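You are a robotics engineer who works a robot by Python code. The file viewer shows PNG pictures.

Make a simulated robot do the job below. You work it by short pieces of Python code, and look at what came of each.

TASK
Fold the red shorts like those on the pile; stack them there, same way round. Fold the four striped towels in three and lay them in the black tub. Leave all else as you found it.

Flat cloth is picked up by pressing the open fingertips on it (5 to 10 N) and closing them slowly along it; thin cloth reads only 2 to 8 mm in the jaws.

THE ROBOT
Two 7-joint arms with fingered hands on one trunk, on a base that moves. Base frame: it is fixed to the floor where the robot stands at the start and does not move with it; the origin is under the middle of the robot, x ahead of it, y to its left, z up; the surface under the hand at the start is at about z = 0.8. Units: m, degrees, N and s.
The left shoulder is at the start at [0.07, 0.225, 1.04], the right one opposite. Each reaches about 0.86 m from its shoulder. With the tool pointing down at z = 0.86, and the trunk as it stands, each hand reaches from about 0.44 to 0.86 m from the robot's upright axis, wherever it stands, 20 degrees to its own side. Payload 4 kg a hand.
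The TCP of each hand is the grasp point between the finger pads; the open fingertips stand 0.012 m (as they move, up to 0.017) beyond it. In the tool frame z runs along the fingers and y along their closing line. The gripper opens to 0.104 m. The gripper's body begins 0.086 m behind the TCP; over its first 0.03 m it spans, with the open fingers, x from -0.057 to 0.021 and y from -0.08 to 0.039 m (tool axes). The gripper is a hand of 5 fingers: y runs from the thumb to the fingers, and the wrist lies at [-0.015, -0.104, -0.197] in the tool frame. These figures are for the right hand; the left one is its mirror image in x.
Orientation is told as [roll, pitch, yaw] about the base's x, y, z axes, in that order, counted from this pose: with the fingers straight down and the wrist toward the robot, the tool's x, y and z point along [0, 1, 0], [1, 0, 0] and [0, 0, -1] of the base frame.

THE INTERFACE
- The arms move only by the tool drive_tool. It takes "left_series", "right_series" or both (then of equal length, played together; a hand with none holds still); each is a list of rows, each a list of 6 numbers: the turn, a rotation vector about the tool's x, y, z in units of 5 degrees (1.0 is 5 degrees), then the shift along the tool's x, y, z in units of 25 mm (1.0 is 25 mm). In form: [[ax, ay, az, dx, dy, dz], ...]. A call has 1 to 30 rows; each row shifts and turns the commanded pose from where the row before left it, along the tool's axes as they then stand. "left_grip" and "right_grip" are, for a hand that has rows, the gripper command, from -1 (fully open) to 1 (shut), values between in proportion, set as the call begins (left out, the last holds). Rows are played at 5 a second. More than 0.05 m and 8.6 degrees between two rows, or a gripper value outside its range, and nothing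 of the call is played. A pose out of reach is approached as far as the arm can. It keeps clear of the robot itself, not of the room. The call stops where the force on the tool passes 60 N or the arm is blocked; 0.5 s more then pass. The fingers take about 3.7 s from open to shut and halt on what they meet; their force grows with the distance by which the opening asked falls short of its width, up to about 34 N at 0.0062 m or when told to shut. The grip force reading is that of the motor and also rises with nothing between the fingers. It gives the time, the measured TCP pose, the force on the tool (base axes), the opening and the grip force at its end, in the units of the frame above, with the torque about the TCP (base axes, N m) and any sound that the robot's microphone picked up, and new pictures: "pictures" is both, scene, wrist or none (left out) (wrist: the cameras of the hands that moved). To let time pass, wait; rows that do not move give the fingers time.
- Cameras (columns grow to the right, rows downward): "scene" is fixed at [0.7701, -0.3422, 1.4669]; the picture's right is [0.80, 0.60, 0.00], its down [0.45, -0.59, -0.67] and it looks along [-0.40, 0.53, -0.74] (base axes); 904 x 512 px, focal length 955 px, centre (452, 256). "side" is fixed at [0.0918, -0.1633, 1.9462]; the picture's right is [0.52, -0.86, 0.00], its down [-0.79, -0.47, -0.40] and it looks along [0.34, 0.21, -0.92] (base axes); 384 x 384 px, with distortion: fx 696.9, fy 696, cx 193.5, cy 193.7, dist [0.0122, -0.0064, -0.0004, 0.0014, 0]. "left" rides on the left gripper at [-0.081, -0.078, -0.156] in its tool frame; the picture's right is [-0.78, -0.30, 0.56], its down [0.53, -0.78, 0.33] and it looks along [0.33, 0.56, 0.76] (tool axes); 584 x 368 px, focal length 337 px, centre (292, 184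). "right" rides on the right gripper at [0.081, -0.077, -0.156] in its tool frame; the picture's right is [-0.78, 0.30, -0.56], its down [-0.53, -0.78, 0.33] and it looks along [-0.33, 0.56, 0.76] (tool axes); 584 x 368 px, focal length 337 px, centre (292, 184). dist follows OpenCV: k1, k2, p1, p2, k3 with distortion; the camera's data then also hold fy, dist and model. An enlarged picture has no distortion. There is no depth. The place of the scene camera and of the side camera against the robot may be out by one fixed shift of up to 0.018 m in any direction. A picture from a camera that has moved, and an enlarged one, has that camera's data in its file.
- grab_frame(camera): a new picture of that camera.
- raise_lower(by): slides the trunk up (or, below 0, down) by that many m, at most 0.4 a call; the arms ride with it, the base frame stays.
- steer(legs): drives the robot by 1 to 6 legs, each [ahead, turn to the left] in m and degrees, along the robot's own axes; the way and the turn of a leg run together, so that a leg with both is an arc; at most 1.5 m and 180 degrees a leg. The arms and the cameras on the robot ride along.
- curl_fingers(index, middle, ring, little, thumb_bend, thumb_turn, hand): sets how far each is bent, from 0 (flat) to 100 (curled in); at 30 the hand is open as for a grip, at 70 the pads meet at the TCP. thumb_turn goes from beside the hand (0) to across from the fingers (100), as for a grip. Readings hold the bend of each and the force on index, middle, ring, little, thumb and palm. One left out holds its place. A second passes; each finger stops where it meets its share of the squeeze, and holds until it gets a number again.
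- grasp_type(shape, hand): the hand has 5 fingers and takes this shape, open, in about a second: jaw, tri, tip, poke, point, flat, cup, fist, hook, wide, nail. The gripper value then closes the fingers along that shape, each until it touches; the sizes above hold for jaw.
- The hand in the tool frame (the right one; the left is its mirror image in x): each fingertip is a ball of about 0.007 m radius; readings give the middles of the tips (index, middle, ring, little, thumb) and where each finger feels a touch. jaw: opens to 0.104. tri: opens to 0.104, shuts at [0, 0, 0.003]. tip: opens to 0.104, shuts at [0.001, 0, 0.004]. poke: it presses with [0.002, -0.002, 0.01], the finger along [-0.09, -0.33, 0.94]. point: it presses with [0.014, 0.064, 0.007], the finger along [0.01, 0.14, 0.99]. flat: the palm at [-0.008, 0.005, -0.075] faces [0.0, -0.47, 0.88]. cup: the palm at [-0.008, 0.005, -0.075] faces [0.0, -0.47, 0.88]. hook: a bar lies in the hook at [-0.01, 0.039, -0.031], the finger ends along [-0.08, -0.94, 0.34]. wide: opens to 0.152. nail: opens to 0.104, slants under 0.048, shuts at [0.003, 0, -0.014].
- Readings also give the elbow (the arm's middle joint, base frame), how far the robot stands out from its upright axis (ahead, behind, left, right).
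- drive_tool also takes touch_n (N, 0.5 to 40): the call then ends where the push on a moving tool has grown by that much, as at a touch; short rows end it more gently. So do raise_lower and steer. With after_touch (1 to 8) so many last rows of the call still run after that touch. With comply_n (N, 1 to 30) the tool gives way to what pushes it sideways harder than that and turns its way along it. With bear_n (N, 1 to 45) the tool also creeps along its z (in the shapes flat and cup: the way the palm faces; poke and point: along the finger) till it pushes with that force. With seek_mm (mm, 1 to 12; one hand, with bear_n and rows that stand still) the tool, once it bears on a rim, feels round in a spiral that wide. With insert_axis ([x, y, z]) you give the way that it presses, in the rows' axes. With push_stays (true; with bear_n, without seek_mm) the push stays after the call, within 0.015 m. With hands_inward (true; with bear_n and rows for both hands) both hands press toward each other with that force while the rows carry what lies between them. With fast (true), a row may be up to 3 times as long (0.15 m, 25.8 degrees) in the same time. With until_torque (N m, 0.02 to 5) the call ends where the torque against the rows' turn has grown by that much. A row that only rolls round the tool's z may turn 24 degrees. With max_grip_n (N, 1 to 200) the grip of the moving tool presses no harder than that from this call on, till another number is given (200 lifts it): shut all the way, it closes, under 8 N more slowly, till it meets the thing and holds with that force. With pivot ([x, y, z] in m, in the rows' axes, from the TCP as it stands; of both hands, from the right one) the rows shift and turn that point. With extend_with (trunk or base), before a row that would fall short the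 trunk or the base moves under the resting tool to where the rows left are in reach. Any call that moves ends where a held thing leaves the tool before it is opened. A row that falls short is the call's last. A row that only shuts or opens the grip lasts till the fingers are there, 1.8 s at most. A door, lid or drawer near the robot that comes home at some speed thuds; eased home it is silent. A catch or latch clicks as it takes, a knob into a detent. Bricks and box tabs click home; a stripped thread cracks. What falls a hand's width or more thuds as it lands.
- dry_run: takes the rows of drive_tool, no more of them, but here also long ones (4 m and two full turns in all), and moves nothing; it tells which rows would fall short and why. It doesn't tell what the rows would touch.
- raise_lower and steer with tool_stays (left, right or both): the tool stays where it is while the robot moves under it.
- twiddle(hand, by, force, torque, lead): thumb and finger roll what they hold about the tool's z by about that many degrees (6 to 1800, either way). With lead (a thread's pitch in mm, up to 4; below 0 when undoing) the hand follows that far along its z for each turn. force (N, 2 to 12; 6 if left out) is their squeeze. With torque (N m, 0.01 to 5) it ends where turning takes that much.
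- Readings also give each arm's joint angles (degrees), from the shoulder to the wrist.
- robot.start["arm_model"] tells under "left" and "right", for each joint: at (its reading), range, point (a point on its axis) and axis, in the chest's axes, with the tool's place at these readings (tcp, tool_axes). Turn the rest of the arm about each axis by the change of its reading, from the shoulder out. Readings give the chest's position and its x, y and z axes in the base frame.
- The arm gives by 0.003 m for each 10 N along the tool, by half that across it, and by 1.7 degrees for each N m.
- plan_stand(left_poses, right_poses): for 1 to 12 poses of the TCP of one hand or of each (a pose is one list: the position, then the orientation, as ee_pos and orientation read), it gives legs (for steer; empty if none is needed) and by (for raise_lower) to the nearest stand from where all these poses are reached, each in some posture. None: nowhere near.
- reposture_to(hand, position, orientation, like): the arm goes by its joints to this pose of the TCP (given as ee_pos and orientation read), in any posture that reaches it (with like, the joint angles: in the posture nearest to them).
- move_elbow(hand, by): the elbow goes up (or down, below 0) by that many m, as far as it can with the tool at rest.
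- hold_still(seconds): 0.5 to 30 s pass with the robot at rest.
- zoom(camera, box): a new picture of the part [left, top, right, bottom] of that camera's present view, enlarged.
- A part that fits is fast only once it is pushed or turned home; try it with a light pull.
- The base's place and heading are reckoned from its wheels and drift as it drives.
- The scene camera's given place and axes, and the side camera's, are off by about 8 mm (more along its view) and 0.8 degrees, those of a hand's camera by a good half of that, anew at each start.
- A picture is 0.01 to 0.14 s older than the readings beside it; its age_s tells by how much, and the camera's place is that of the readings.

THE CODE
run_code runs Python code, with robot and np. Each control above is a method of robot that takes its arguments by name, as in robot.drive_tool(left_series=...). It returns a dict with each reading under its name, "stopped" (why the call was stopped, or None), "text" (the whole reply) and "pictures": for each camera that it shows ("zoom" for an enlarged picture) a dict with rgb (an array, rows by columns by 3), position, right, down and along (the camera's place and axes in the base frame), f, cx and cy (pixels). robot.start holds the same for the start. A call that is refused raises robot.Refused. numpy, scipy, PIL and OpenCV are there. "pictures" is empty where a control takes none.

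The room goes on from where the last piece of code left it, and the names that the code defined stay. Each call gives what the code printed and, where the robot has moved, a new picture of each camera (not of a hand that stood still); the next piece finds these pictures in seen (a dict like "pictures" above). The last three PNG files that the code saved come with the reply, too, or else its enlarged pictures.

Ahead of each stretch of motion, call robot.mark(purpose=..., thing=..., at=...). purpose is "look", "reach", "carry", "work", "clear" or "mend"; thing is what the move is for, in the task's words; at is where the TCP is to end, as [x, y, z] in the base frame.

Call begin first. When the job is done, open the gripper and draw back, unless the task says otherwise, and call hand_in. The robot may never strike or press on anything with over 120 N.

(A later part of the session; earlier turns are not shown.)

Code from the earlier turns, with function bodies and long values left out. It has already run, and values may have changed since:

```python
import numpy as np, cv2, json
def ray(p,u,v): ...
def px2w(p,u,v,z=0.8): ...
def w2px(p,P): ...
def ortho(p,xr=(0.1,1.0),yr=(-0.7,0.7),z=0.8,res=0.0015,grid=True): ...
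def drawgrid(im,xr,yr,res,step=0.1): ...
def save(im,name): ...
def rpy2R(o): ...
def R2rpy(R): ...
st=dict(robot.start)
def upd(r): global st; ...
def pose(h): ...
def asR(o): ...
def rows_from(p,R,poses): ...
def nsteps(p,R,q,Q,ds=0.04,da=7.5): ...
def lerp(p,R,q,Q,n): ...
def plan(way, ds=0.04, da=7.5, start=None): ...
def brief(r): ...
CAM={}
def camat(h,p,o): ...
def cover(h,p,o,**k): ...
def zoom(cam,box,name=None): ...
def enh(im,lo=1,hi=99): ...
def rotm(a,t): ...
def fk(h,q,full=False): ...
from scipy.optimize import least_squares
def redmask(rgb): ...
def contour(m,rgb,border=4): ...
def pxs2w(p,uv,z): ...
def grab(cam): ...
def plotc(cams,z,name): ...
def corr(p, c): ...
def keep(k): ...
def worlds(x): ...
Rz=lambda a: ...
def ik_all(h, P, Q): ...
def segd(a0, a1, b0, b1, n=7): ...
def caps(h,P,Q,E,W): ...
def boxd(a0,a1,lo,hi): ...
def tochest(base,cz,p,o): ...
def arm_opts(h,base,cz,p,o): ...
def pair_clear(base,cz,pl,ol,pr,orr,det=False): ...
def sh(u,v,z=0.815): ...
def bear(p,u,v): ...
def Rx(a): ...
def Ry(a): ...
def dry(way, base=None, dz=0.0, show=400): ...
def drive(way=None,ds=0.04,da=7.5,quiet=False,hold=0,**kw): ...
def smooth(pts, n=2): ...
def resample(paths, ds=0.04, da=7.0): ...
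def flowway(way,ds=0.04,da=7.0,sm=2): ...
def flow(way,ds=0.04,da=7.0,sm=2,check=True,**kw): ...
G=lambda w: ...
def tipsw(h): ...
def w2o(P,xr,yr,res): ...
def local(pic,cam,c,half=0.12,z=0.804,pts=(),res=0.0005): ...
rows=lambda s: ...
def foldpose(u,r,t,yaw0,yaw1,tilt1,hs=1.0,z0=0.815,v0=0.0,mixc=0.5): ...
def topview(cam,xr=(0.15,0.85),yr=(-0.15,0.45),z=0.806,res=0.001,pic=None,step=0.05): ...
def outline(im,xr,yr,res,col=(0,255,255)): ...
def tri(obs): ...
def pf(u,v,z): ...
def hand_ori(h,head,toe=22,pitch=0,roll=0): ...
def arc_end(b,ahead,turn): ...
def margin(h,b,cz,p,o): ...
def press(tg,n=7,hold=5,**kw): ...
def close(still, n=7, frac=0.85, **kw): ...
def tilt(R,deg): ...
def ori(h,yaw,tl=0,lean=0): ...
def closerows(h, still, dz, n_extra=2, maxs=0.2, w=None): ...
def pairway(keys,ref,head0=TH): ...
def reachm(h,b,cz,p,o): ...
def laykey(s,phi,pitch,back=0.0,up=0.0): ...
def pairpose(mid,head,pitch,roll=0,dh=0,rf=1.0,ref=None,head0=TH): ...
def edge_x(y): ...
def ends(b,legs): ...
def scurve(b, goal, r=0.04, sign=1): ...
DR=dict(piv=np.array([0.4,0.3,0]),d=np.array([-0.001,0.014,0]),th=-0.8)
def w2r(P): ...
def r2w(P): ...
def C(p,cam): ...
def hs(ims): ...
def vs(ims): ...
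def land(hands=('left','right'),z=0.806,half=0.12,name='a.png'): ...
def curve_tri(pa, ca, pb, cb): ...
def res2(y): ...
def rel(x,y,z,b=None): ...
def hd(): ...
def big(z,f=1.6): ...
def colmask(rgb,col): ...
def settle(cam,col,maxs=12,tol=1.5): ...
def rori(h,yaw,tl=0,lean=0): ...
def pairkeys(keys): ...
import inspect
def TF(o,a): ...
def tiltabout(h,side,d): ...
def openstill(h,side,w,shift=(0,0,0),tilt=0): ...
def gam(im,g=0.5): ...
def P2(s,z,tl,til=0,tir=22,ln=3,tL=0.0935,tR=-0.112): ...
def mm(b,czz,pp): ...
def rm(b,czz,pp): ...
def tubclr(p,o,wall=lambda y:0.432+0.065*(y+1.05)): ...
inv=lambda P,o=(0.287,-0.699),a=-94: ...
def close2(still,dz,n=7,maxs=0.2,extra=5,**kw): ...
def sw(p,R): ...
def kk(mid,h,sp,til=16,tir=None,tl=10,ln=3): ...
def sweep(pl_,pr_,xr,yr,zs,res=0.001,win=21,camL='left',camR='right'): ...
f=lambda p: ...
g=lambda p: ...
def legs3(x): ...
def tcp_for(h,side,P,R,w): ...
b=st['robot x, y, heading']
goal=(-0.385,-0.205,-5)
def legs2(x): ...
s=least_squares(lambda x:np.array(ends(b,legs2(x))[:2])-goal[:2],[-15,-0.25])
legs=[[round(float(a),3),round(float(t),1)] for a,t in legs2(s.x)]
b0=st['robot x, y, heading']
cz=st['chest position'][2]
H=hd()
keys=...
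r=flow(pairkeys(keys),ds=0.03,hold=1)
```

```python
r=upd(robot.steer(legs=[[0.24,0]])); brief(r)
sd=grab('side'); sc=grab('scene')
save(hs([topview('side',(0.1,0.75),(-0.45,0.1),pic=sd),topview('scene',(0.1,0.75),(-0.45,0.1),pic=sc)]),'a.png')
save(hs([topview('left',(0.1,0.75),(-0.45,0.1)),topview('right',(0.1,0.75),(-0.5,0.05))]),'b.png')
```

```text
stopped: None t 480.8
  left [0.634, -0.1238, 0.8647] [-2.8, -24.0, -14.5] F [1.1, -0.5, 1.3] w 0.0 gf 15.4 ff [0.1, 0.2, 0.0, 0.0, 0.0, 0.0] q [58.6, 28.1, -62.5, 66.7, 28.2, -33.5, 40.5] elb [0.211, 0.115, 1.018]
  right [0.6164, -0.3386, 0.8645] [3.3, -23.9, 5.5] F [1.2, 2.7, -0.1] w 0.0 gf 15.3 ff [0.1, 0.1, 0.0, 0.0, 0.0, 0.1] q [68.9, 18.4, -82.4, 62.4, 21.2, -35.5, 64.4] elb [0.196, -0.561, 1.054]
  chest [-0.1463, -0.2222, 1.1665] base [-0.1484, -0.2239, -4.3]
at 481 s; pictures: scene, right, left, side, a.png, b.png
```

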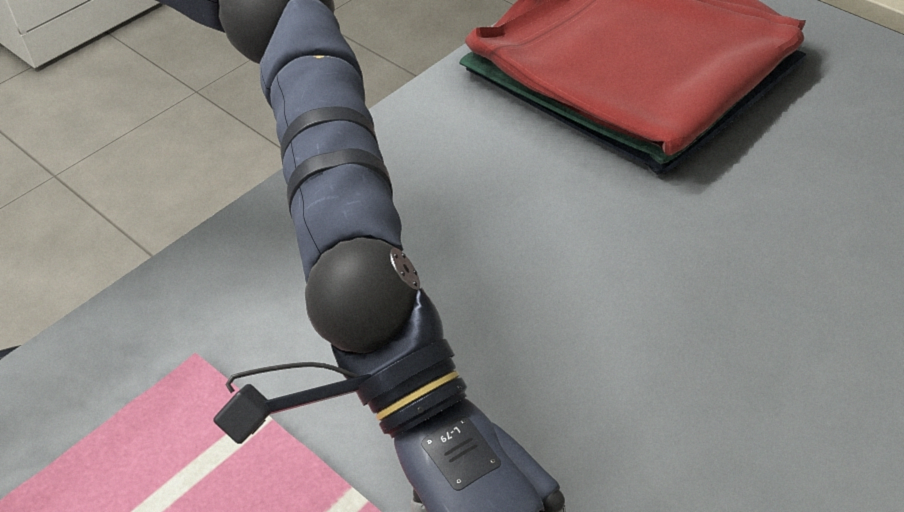

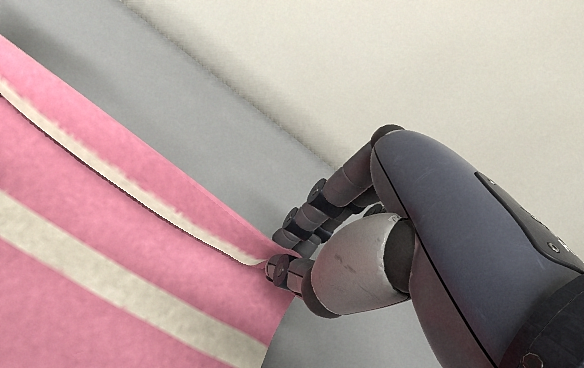

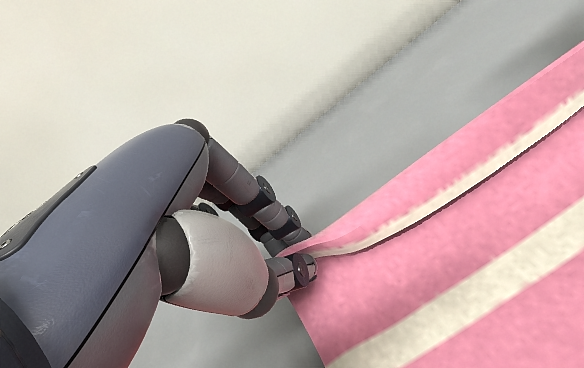

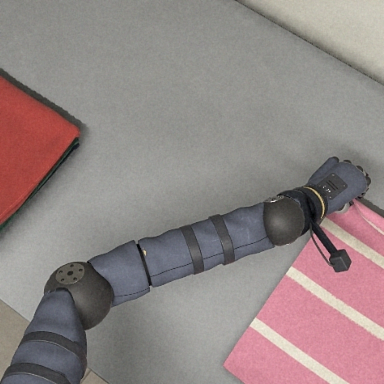

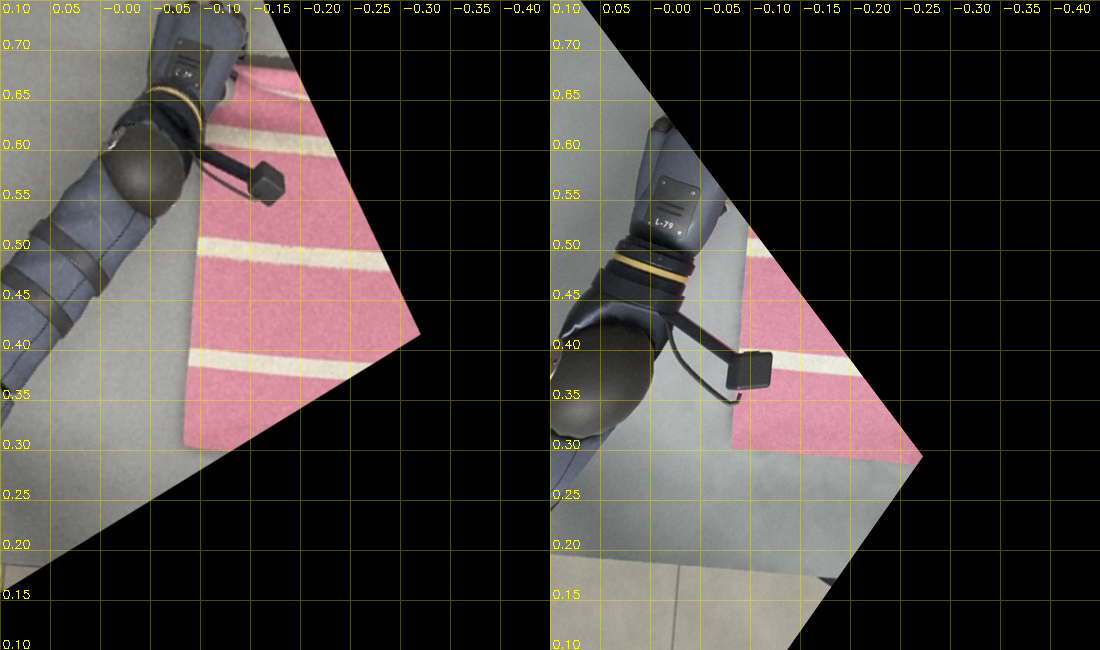

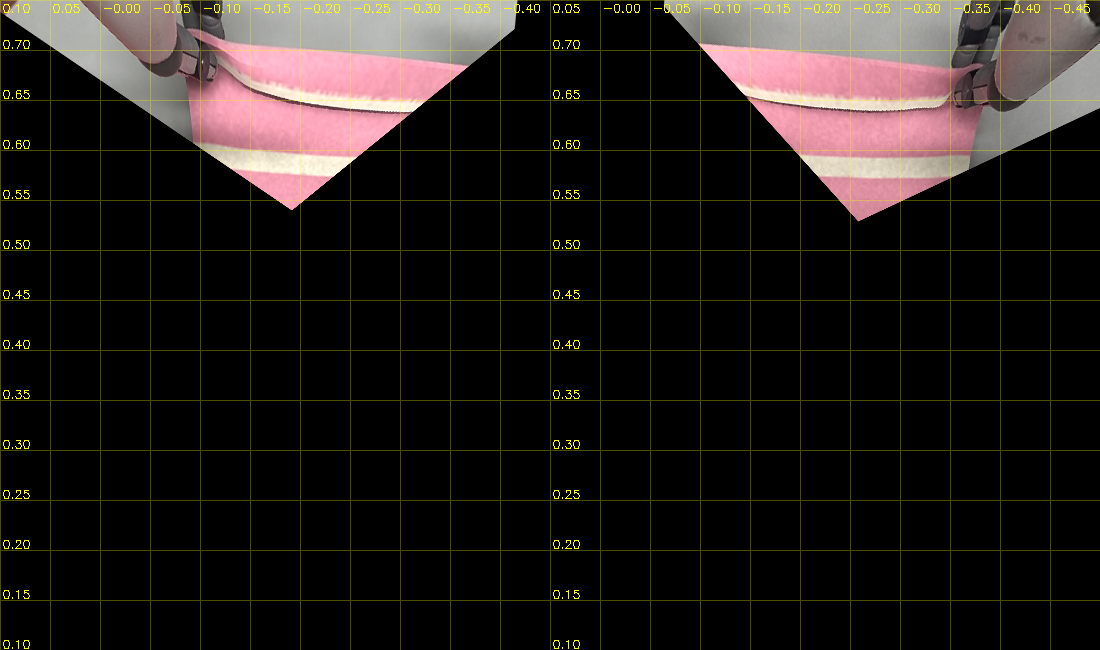

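```python
z=zoom('side',[300,140,384,224]); im=cv2.resize(enh(z['rgb']),None,fx=2,fy=2,interpolation=cv2.INTER_CUBIC)
p,R=pose('left'); camL=p+R@CAM['left']['position']
for P in list(tipsw('left'))+[camL]:
    u,_=w2px(C(z,'side'),P); cv2.circle(im,(int(u[0]*2),int(u[1]*2)),20,(255,255,0),1)
im2=sc['rgb'].copy()
for P in list(tipsw('left'))+[camL]:
    u,_=w2px(C(sc,'scene'),P); cv2.circle(im2,(int(u[0]),int(u[1])),8,(255,255,0),1); print(u.round())
im3=cv2.resize(sd['rgb'],None,fx=2,fy=2); u,_=w2px(C(sd,'side'),camL); cv2.circle(im3,(int(u[0]*2),int(u[1]*2)),8,(255,255,0),1)
save(hs([im,im3]),'a.png'); save(im2,'b.png'); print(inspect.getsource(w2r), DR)
```

```text
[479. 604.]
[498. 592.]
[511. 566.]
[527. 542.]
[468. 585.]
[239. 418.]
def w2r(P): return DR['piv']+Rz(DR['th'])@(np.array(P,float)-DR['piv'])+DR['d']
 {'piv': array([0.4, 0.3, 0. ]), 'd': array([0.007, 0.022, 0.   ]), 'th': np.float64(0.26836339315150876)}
at 481 s; pictures: a.png, b.png
```

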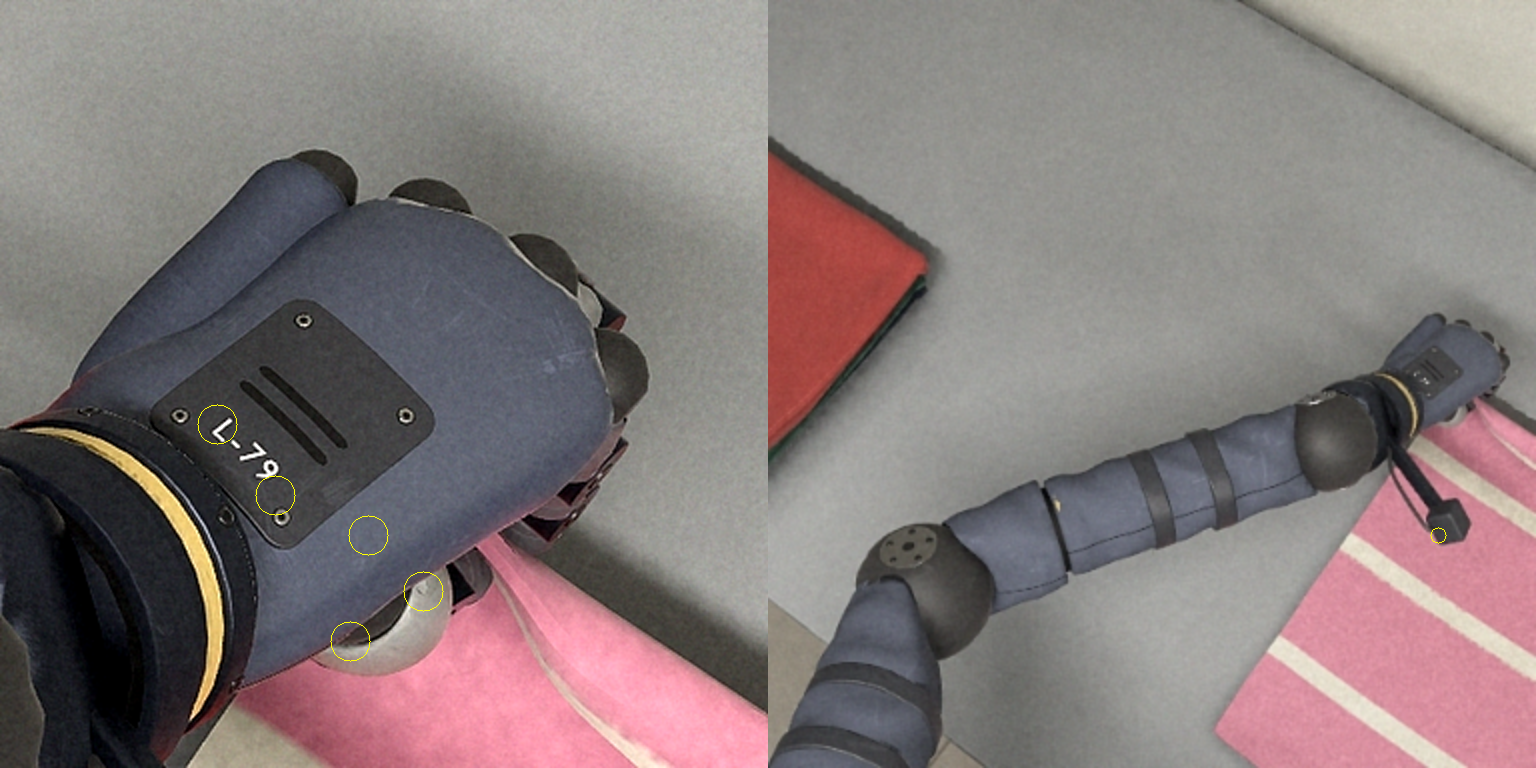

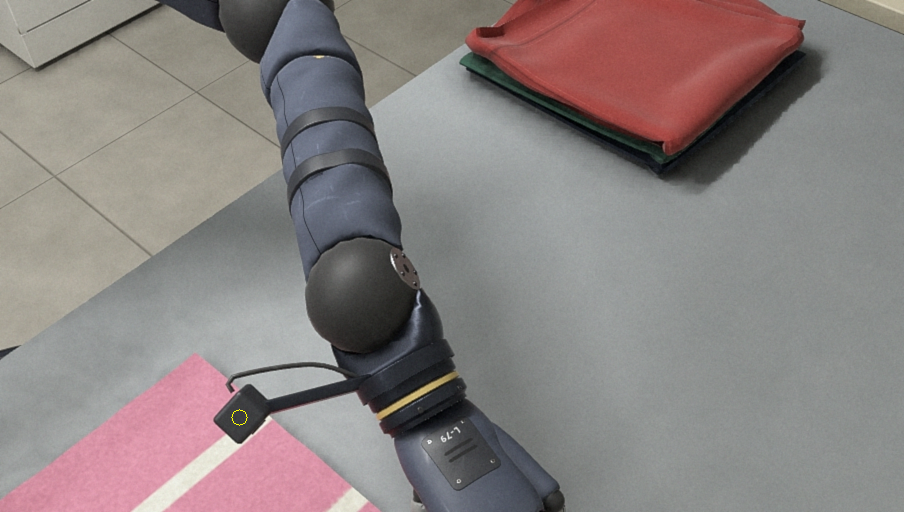

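```python
DR['d']=np.array([-0.012,0.023,0])
o_=(0.277,-0.214); AX=-4.4; T=TF(o_,AX); inv=lambda P:(Rz(-AX)@(np.array(P)-[o_[0],o_[1],0])).round(3)
il,ir=inv(pose('left')[0]),inv(pose('right')[0]); print(il,ir); tm=(il[1]+ir[1])/2
robot.mark(purpose='work',thing='pink striped towel',at=T(0.208,tm,0.834).round(3).tolist())
keys=[kk(T(0.305,tm,0.897),AX,0.107,11,11,-22),kk(T(0.245,tm,0.875),AX,0.107,11,11,-18),kk(T(0.208,tm,0.836),AX,0.107,11,11,-14)]
r=flow(pairkeys(keys),ds=0.018,hold=1)
save(hs([topview('side',(0.2,0.65),(-0.42,0.0),z=0.808),topview('left',(0.2,0.65),(-0.42,0.0),z=0.808),topview('right',(0.2,0.65),(-0.42,0.0),z=0.808)]),'a.png')
```

```text
[0.349 0.117 0.865] [ 0.348 -0.098  0.864]
stopped: None t 483.4
  left [0.4924, -0.114, 0.8368] [-3.2, -14.1, -15.4] F [0.3, -1.9, 0.2] w 0.0 gf 15.2 ff [0.0, 0.0, 0.1, 0.0, 0.0, 0.0] q [48.6, 42.0, -62.4, 98.3, 26.2, -51.2, 50.3] elb [0.155, 0.1879, 1.003]
  right [0.4759, -0.3269, 0.8368] [3.0, -13.7, 6.7] F [2.0, 1.3, 1.0] w 0.0 gf 15.4 ff [0.0, 0.0, 0.0, 0.0, 0.0, 0.0] q [64.9, 30.7, -84.8, 94.3, 22.3, -55.4, 70.4] elb [0.158, -0.624, 1.043]
  chest [-0.1472, -0.2222, 1.1661] base [-0.1484, -0.2239, -4.4]
at 483 s; pictures: scene, right, left, side, a.png
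```

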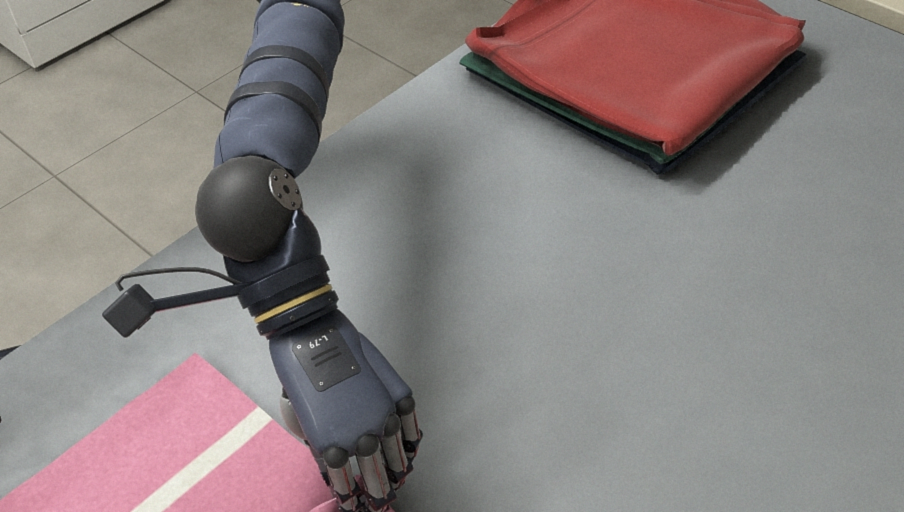

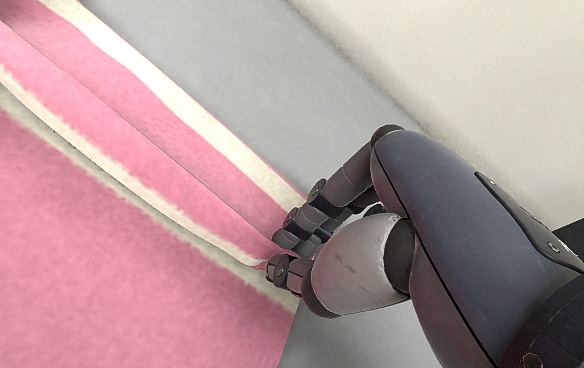

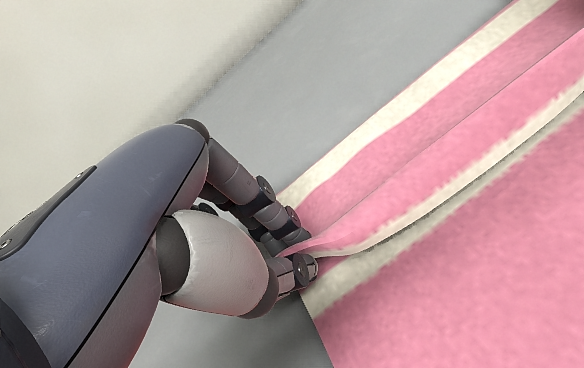

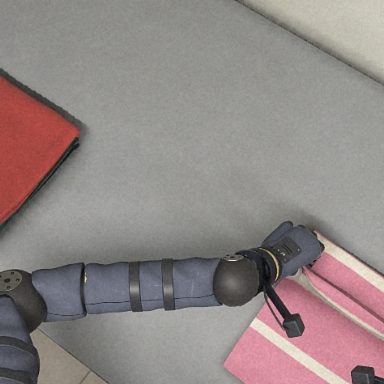

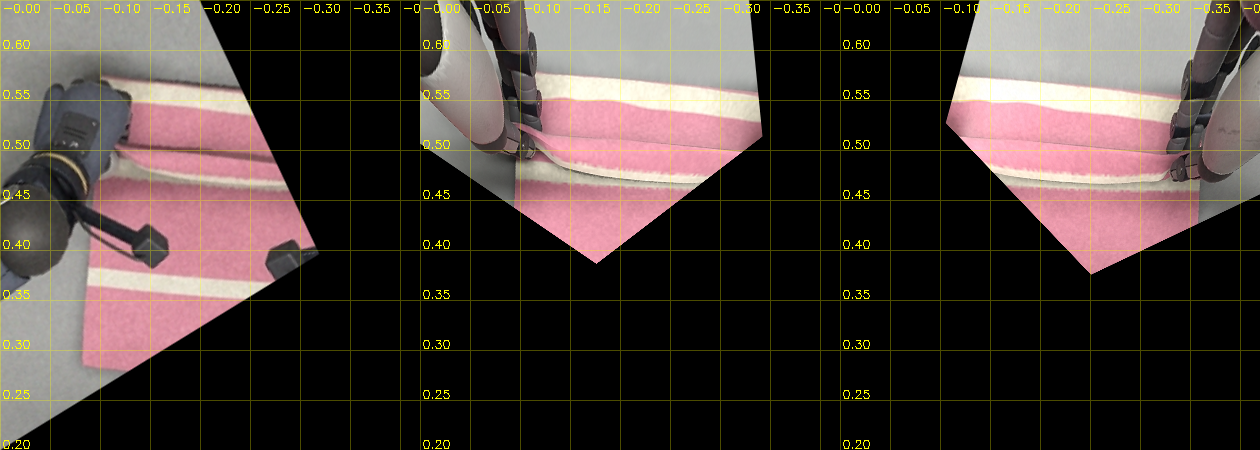

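```python
robot.mark(purpose='clear',thing='pink striped towel',at=T(0.13,tm,0.86).round(3).tolist())
o={h:openstill(h,'fingers',0.05,(-0.006,0,-0.004),9) for h in ('left','right')}
r=drive({h:[o[h]] for h in o},ds=0.0034,hold=1,left_grip=G(0.05),right_grip=G(0.05))
```

```text
stopped: None t 486.1
  left [0.4628, -0.1069, 0.8316] [-2.9, -5.1, -16.0] F [1.1, 1.6, 1.3] w 0.0502 gf 0.1 ff [0.0, 0.0, 0.0, 0.1, 0.0, 0.1] q [50.9, 43.2, -63.5, 100.4, 35.8, -58.9, 46.4] elb [0.158, 0.193, 1.013]
  right [0.4452, -0.3298, 0.8313] [2.9, -5.1, 7.1] F [0.0, -0.3, 1.4] w 0.0496 gf 0.2 ff [0.0, 0.0, 0.0, 0.0, 0.0, 0.0] q [66.6, 31.5, -85.0, 96.5, 33.2, -60.3, 65.6] elb [0.16, -0.628, 1.052]
  chest [-0.1473, -0.2222, 1.1661] base [-0.1484, -0.2239, -4.4]
at 486 s; pictures: scene, right, left, side
```

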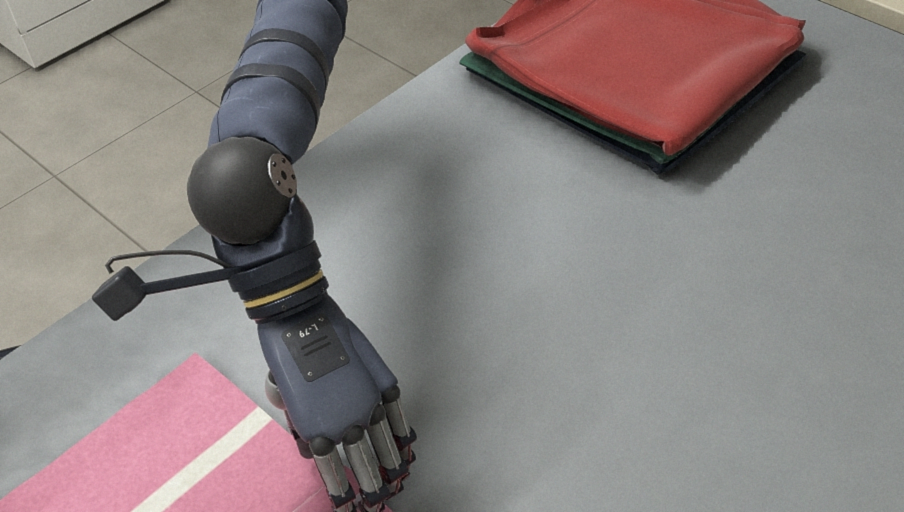

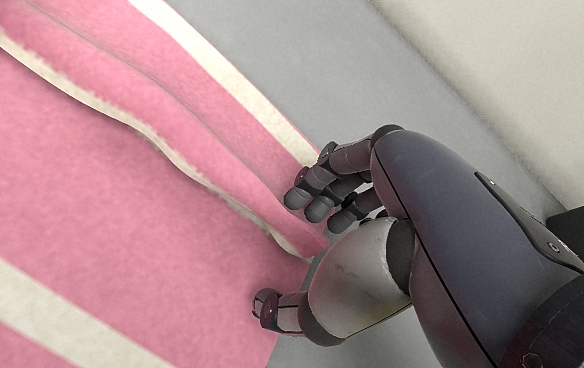

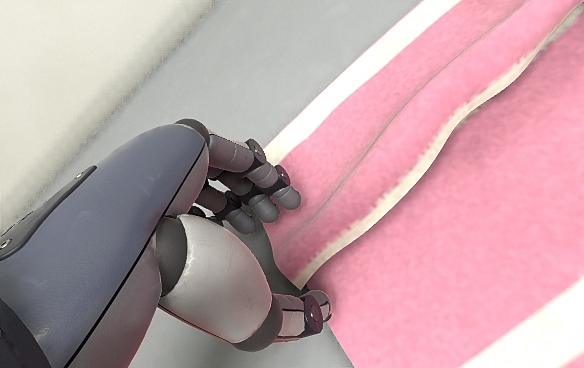

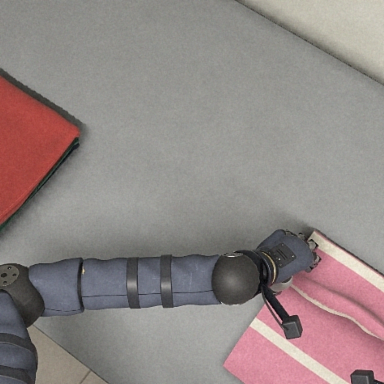

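```python
zl=zoom('left',[250,120,450,320]); zr=zoom('right',[130,110,340,300])
save(hs([big(zl,1.4),big(zr,1.4)]),'a.png')
L=grab('left');R_=grab('right'); zs=zoom('side',[290,220,384,330])
save(hs([topview('side',(0.40,0.60),(-0.38,-0.06),z=0.808,res=0.0006,pic=zs,step=0.02),topview('left',(0.40,0.60),(-0.38,-0.06),z=0.808,res=0.0006,pic=L,step=0.02),topview('right',(0.40,0.60),(-0.38,-0.06),z=0.808,res=0.0006,pic=R_,step=0.02)]),'b.png')
Zm,S=sweep(L,R_,(0.42,0.58),(-0.30,-0.13),np.arange(0.795,0.85,0.001),win=9)
print(np.where(S>0.6,np.round((Zm-0.8)*1000),-9).astype(int)[2::5,10::20])
```

```text
[[-9 -9  1  6  5  3  1  5]
 [-9 -4  1 10  9  8  6  8]
 [-9 -5 -4 -4 13 -1 -1 13]
 [-9 -3  1  0 17  2  3  1]
 [-9  2  5  4 21  9 -5  5]
 [-9  6  9  8 25  2  0  9]
 [-9 10 24 13 29  6 12 13]
 [-5 -9 28 24 33 11 16 17]
 [-4 -9  9 28 37 15 13 19]
 [-4 -9 14 33 31 29  6 20]
 [-2  8 18 37 35 34 32 19]
 [-3 13 22 41 40 38 36 23]
 [ 1 17 26 38 44 42 40 10]
 [ 4 22 26 43 41 46 44 14]
 [ 6  8 -9 47 44 49 44 19]
 [ 8  1  5  9 49 47 44 24]
 [-1  5 11 45 49 41 48 -5]
 [ 2  7 15 14 10 46 18 -1]
 [ 5  9 22 15 28 13  9 -5]
 [ 8  9  6 19 21 17 30 12]
 [15 -5 -4 -1 27 39 36 18]
 [20  1  1 28  4 10 27 25]
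 [-5  9  9  9  1 18 32 30]
 [ 1 -2 -2  4 -1 25 39  1]
 [-9 43  1  4  3 33 -5 37]
 [-9 46  2  5  3 22 49 39]
 [-9 -2  2  3  4 29  5 10]
 [-9  4  3  3  3 39 14 18]
 [-9 -9  3 16  3 44  1 -9]
 [-9 -9 25  3  3  3  3 -9]
 [-9 -9 35  2  4  3  9 -9]
 [-9 -9 20  3 48 40  2 -9]]
at 486 s; pictures: a.png, b.png
```

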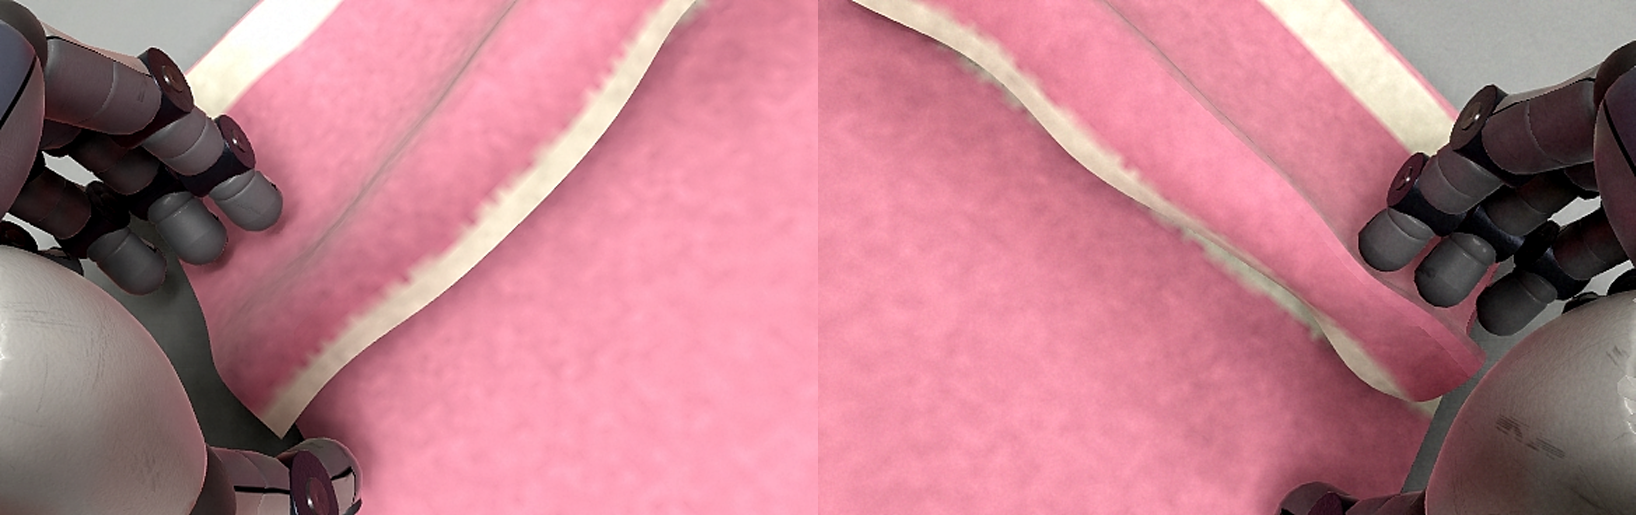

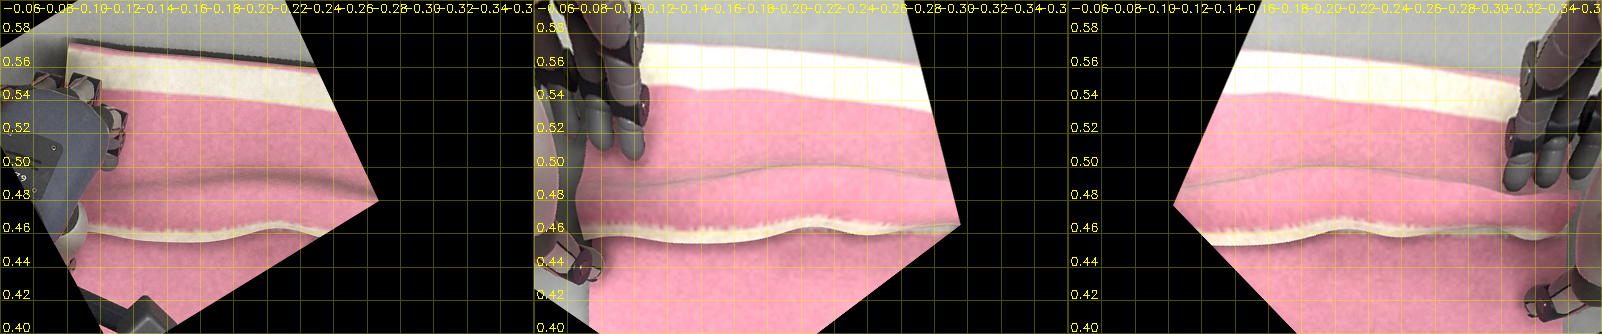

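```python
robot.mark(purpose='work',thing='pink striped towel',at=[0.468,-0.128,0.817])
w=0.031; OL=ori('left',-15,-2.3,3)
gl=tcp_for('left','thumb',[0.4615,-0.128,0.814],OL,w); pl,Rl=pose('left'); pr,Rr=pose('right')
print(gl,pair_clear(b0,cz,gl,OL,pr,Rr))
r=drive({'left':[(pl+[0.008,-0.004,0.018],Rl),(gl+[0,0,0.028],OL)]},ds=0.008,left_grip=G(w),quiet=True)
save(hs([local(grab(h),h,[0.48,-0.15],z=0.808,pts=tipsw('left'),half=0.08,res=0.0004) for h in ('left','right')]),'a.png')
```

```text
[ 0.485 -0.134  0.818] -1
at 488 s; pictures: scene, left, side, a.png
```

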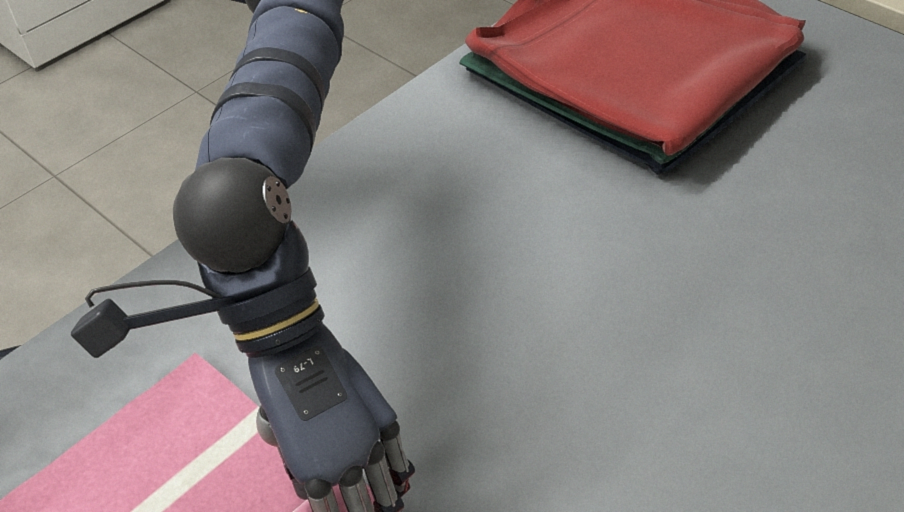

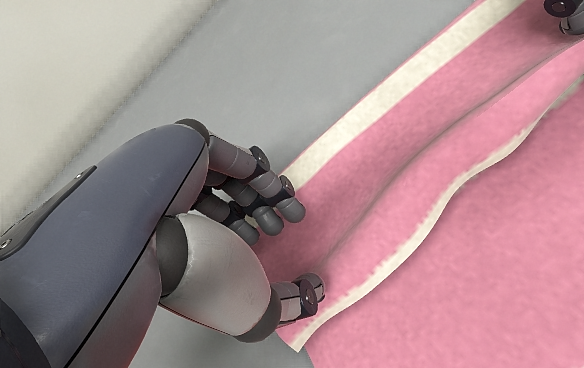

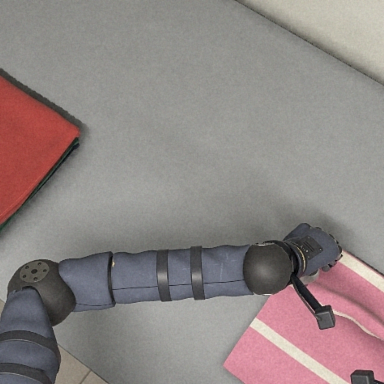

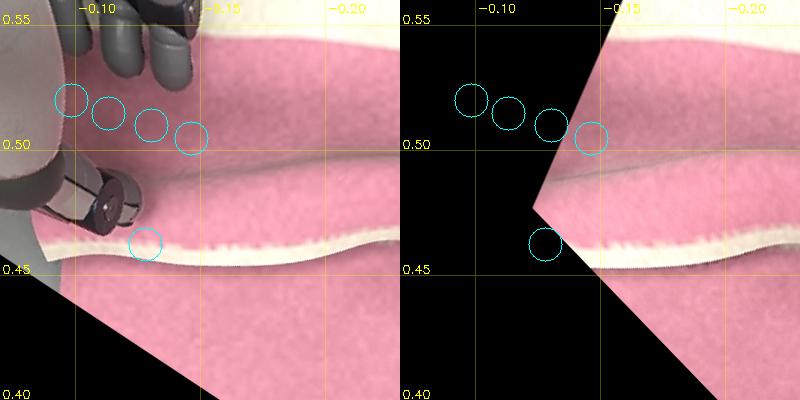

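```python
b0=st['robot x, y, heading']; cz=st['chest position'][2]
gl=tcp_for('left','thumb',[0.464,-0.128,0.815],OL,w)
r=drive({'left':[(gl+[0,0,0.006],OL)]},ds=0.012,quiet=True)
r=press({'left':(gl,OL)},n=5,hold=3)
r=drive({'left':[openstill('left','fingers',0.066,(0,0,0),0.8)]},ds=0.0027,hold=2,left_grip=G(0.066))
save(hs([local(grab(h),h,[0.48,-0.22],z=0.808,pts=tipsw('left'),half=0.15,res=0.0005) for h in ('left','right')]),'a.png')
```

```text
stopped: None t 490.2
  left [0.4877, -0.1337, 0.8175] [-2.7, -2.6, -14.9] F [-0.7, 1.1, 5.1] w 0.0302 gf 0.1 ff [0.0, 0.0, 0.0, 0.0, 0.0, 0.0] q [53.6, 35.6, -65.2, 90.6, 36.5, -59.8, 45.0] elb [0.183, 0.155, 1.009]
  right [0.4449, -0.3298, 0.8322] [2.9, -5.1, 7.1] F [1.2, -0.2, -1.2] w 0.0496 gf 0.0 ff [0.1, 0.1, 0.0, 0.0, 0.1, 0.0] q [66.5, 31.5, -85.0, 96.4, 33.1, -60.2, 65.6] elb [0.16, -0.628, 1.053]
  chest [-0.1481, -0.2221, 1.1674] base [-0.1484, -0.2239, -4.4]
stopped: None t 492.5
  left [0.4707, -0.1299, 0.8171] [-2.9, -2.2, -15.0] F [2.3, -1.0, 4.5] w 0.0365 gf 1.1 ff [0.0, 0.0, 0.1, 0.1, 0.0, 0.1] q [52.2, 37.6, -64.9, 94.7, 35.9, -61.1, 46.6] elb [0.175, 0.166, 1.007]
  right [0.4452, -0.33, 0.8321] [2.9, -5.1, 7.1] F [0.8, -0.7, 0.0] w 0.0496 gf 0.2 ff [0.0, 0.1, 0.0, 0.1, 0.0, 0.1] q [66.5, 31.5, -85.0, 96.4, 33.1, -60.2, 65.6] elb [0.16, -0.628, 1.053]
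  chest [-0.1477, -0.2223, 1.1674] base [-0.1483, -0.2239, -4.4]
at 493 s; pictures: scene, left, side, a.png
```

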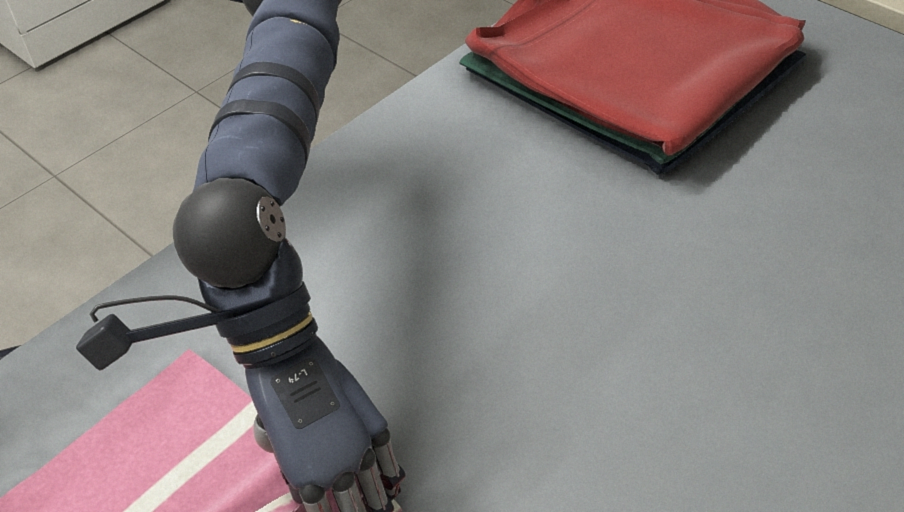

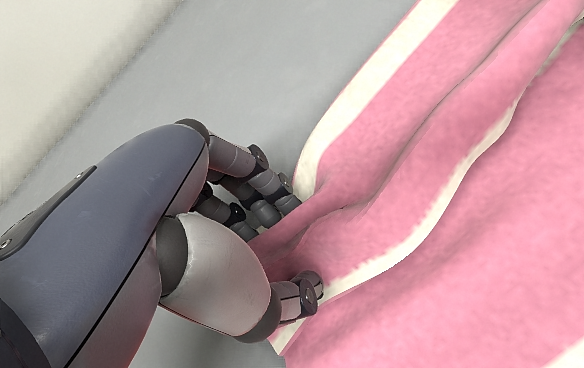

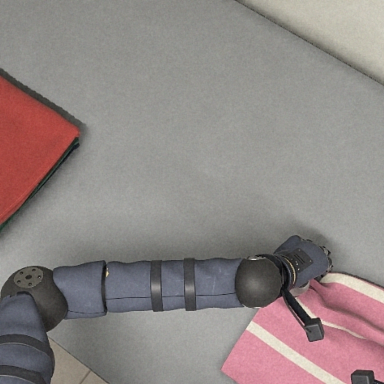

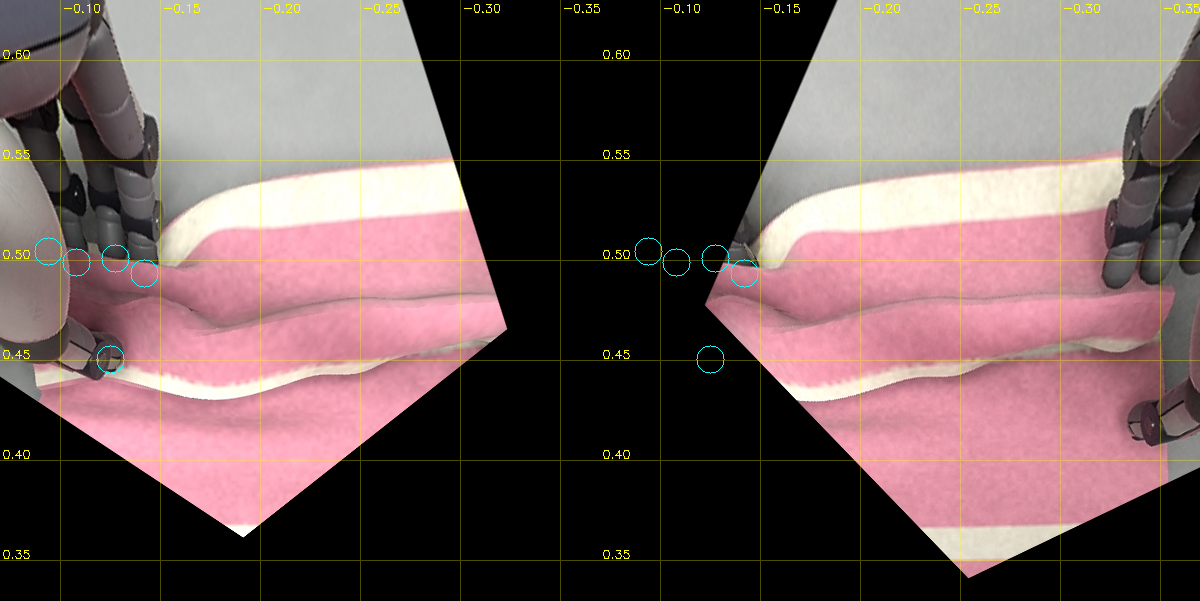

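```python
print(r['text']); save(hs([big(zoom('left',[170,120,450,368]),1.4),big(zoom('side',[270,220,384,350]),1.4)]),'a.png')
```

```text
time_s: 492.5
left_ee_pos: [0.4707, -0.1299, 0.8171]
left_orientation: [-2.9, -2.2, -15.0]
left_ft_force: [2.3, -1.0, 4.5]
left_mean force: [2.21, -1.05, 4.2]
left_ft_torque: [0.21, 0.02, -0.05]
left_width: 0.0365
left_finger_force: 1.1
left_shape: jaw
left_bend: [56.0, 54.0, 59.0, 59.0, 57.0, 100.0]
left_finger forces: [0.0, 0.0, 0.1, 0.1, 0.0, 0.1]
left_fingertips: [[-0.0056, 0.0248, 0.0041], [0.0106, 0.0284, 0.0045], [0.0284, 0.0216, 0.0005], [0.0431, 0.0237, -0.0121], [-0.0002, -0.021, 0.0018]]
left_joint angles: [52.2, 37.6, -64.9, 94.7, 35.9, -61.1, 46.6]
left_elbow: [0.175, 0.166, 1.007]
right_ee_pos: [0.4452, -0.33, 0.8321]
right_orientation: [2.9, -5.1, 7.1]
right_ft_force: [0.8, -0.7, 0.0]
right_mean force: [0.79, -0.69, -0.01]
right_ft_torque: [0.24, 0.2, -0.14]
right_width: 0.0496
right_finger_force: 0.2
right_shape: jaw
right_bend: [51.0, 51.0, 51.0, 51.0, 51.0, 100.0]
right_finger forces: [0.0, 0.1, 0.0, 0.1, 0.0, 0.1]
right_fingertips: [[0.0064, 0.0329, 0.0041], [-0.0117, 0.0322, 0.0045], [-0.0283, 0.0329, 0.0004], [-0.0431, 0.0346, -0.0117], [0.0, -0.0323, 0.0024]]
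right_joint angles: [66.5, 31.5, -85.0, 96.4, 33.1, -60.2, 65.6]
right_elbow: [0.16, -0.628, 1.053]
left joints allow a turn about the tool's z of: [120.0, -150.0]
trunk travel left (down, up): [-0.662, 0.278]
robot x, y, heading: [-0.1483, -0.2239, -4.4]
stands out: [0.67, 0.27, 0.49, 0.45]
chest position: [-0.1477, -0.2223, 1.1674]
chest axes: [[0.9968, -0.0794, 0.0002], [0.0794, 0.9968, 0.0001], [-0.0002, -0.0001, 1.0]]
at 493 s; pictures: a.png
```

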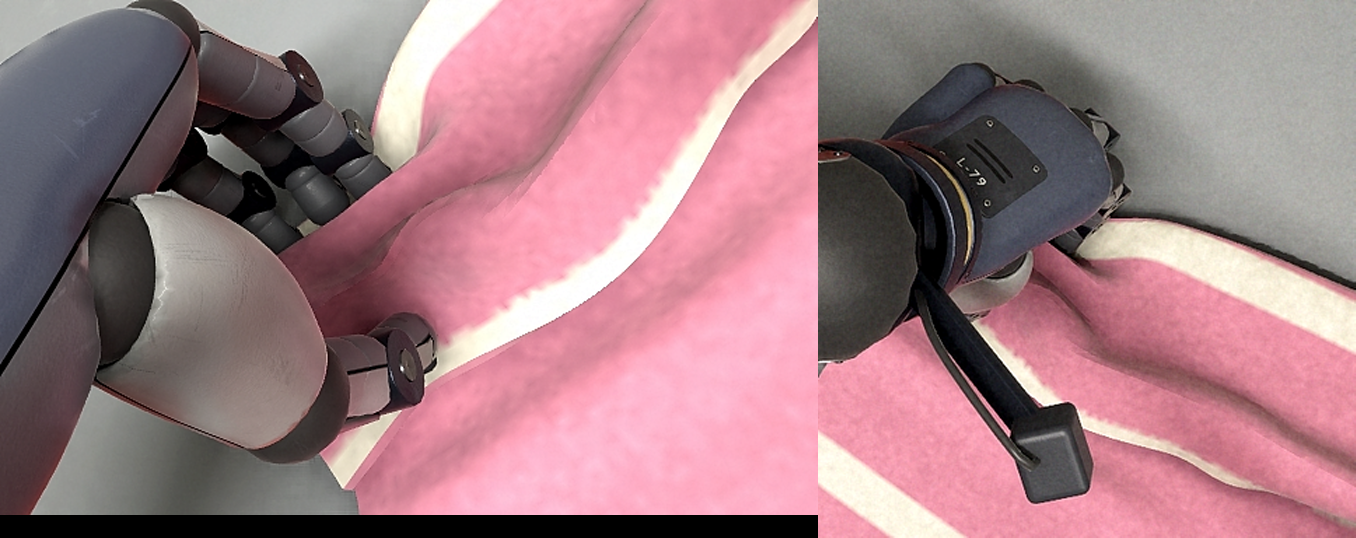

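```python
robot.mark(purpose='mend',thing='pink striped towel',at=[0.46,-0.11,0.88])
pl,Rl=pose('left')
r=drive({'left':[(pl+[0,0,0.03],Rl),(pl+[-0.012,0.012,0.06],Rl)]},ds=0.012,hold=2,left_grip=G(0.055))
L=grab('left');R_=grab('right');zs=zoom('side',[250,200,384,384])
save(hs([topview(h,(0.27,0.62),(-0.39,-0.04),z=0.808,res=0.0007,pic=p_) for h,p_ in (('side',zs),('left',L),('right',R_))]),'a.png')
```

```text
stopped: None t 494.3
  left [0.4582, -0.1176, 0.8743] [-2.8, -2.0, -14.9] F [-0.5, 0.6, 0.7] w 0.0547 gf 0.1 ff [0.1, 0.1, 0.0, 0.0, 0.0, 0.1] q [55.6, 41.5, -61.8, 102.3, 41.0, -68.2, 46.2] elb [0.175, 0.184, 1.029]
  right [0.4455, -0.3299, 0.8319] [2.9, -5.0, 7.1] F [0.8, -0.6, -0.2] w 0.0496 gf 0.1 ff [0.0, 0.0, 0.0, 0.0, 0.0, 0.0] q [66.5, 31.5, -85.0, 96.4, 33.1, -60.2, 65.6] elb [0.16, -0.628, 1.053]
  chest [-0.1472, -0.2221, 1.1674] base [-0.1484, -0.2239, -4.4]
at 494 s; pictures: scene, left, side, a.png
```

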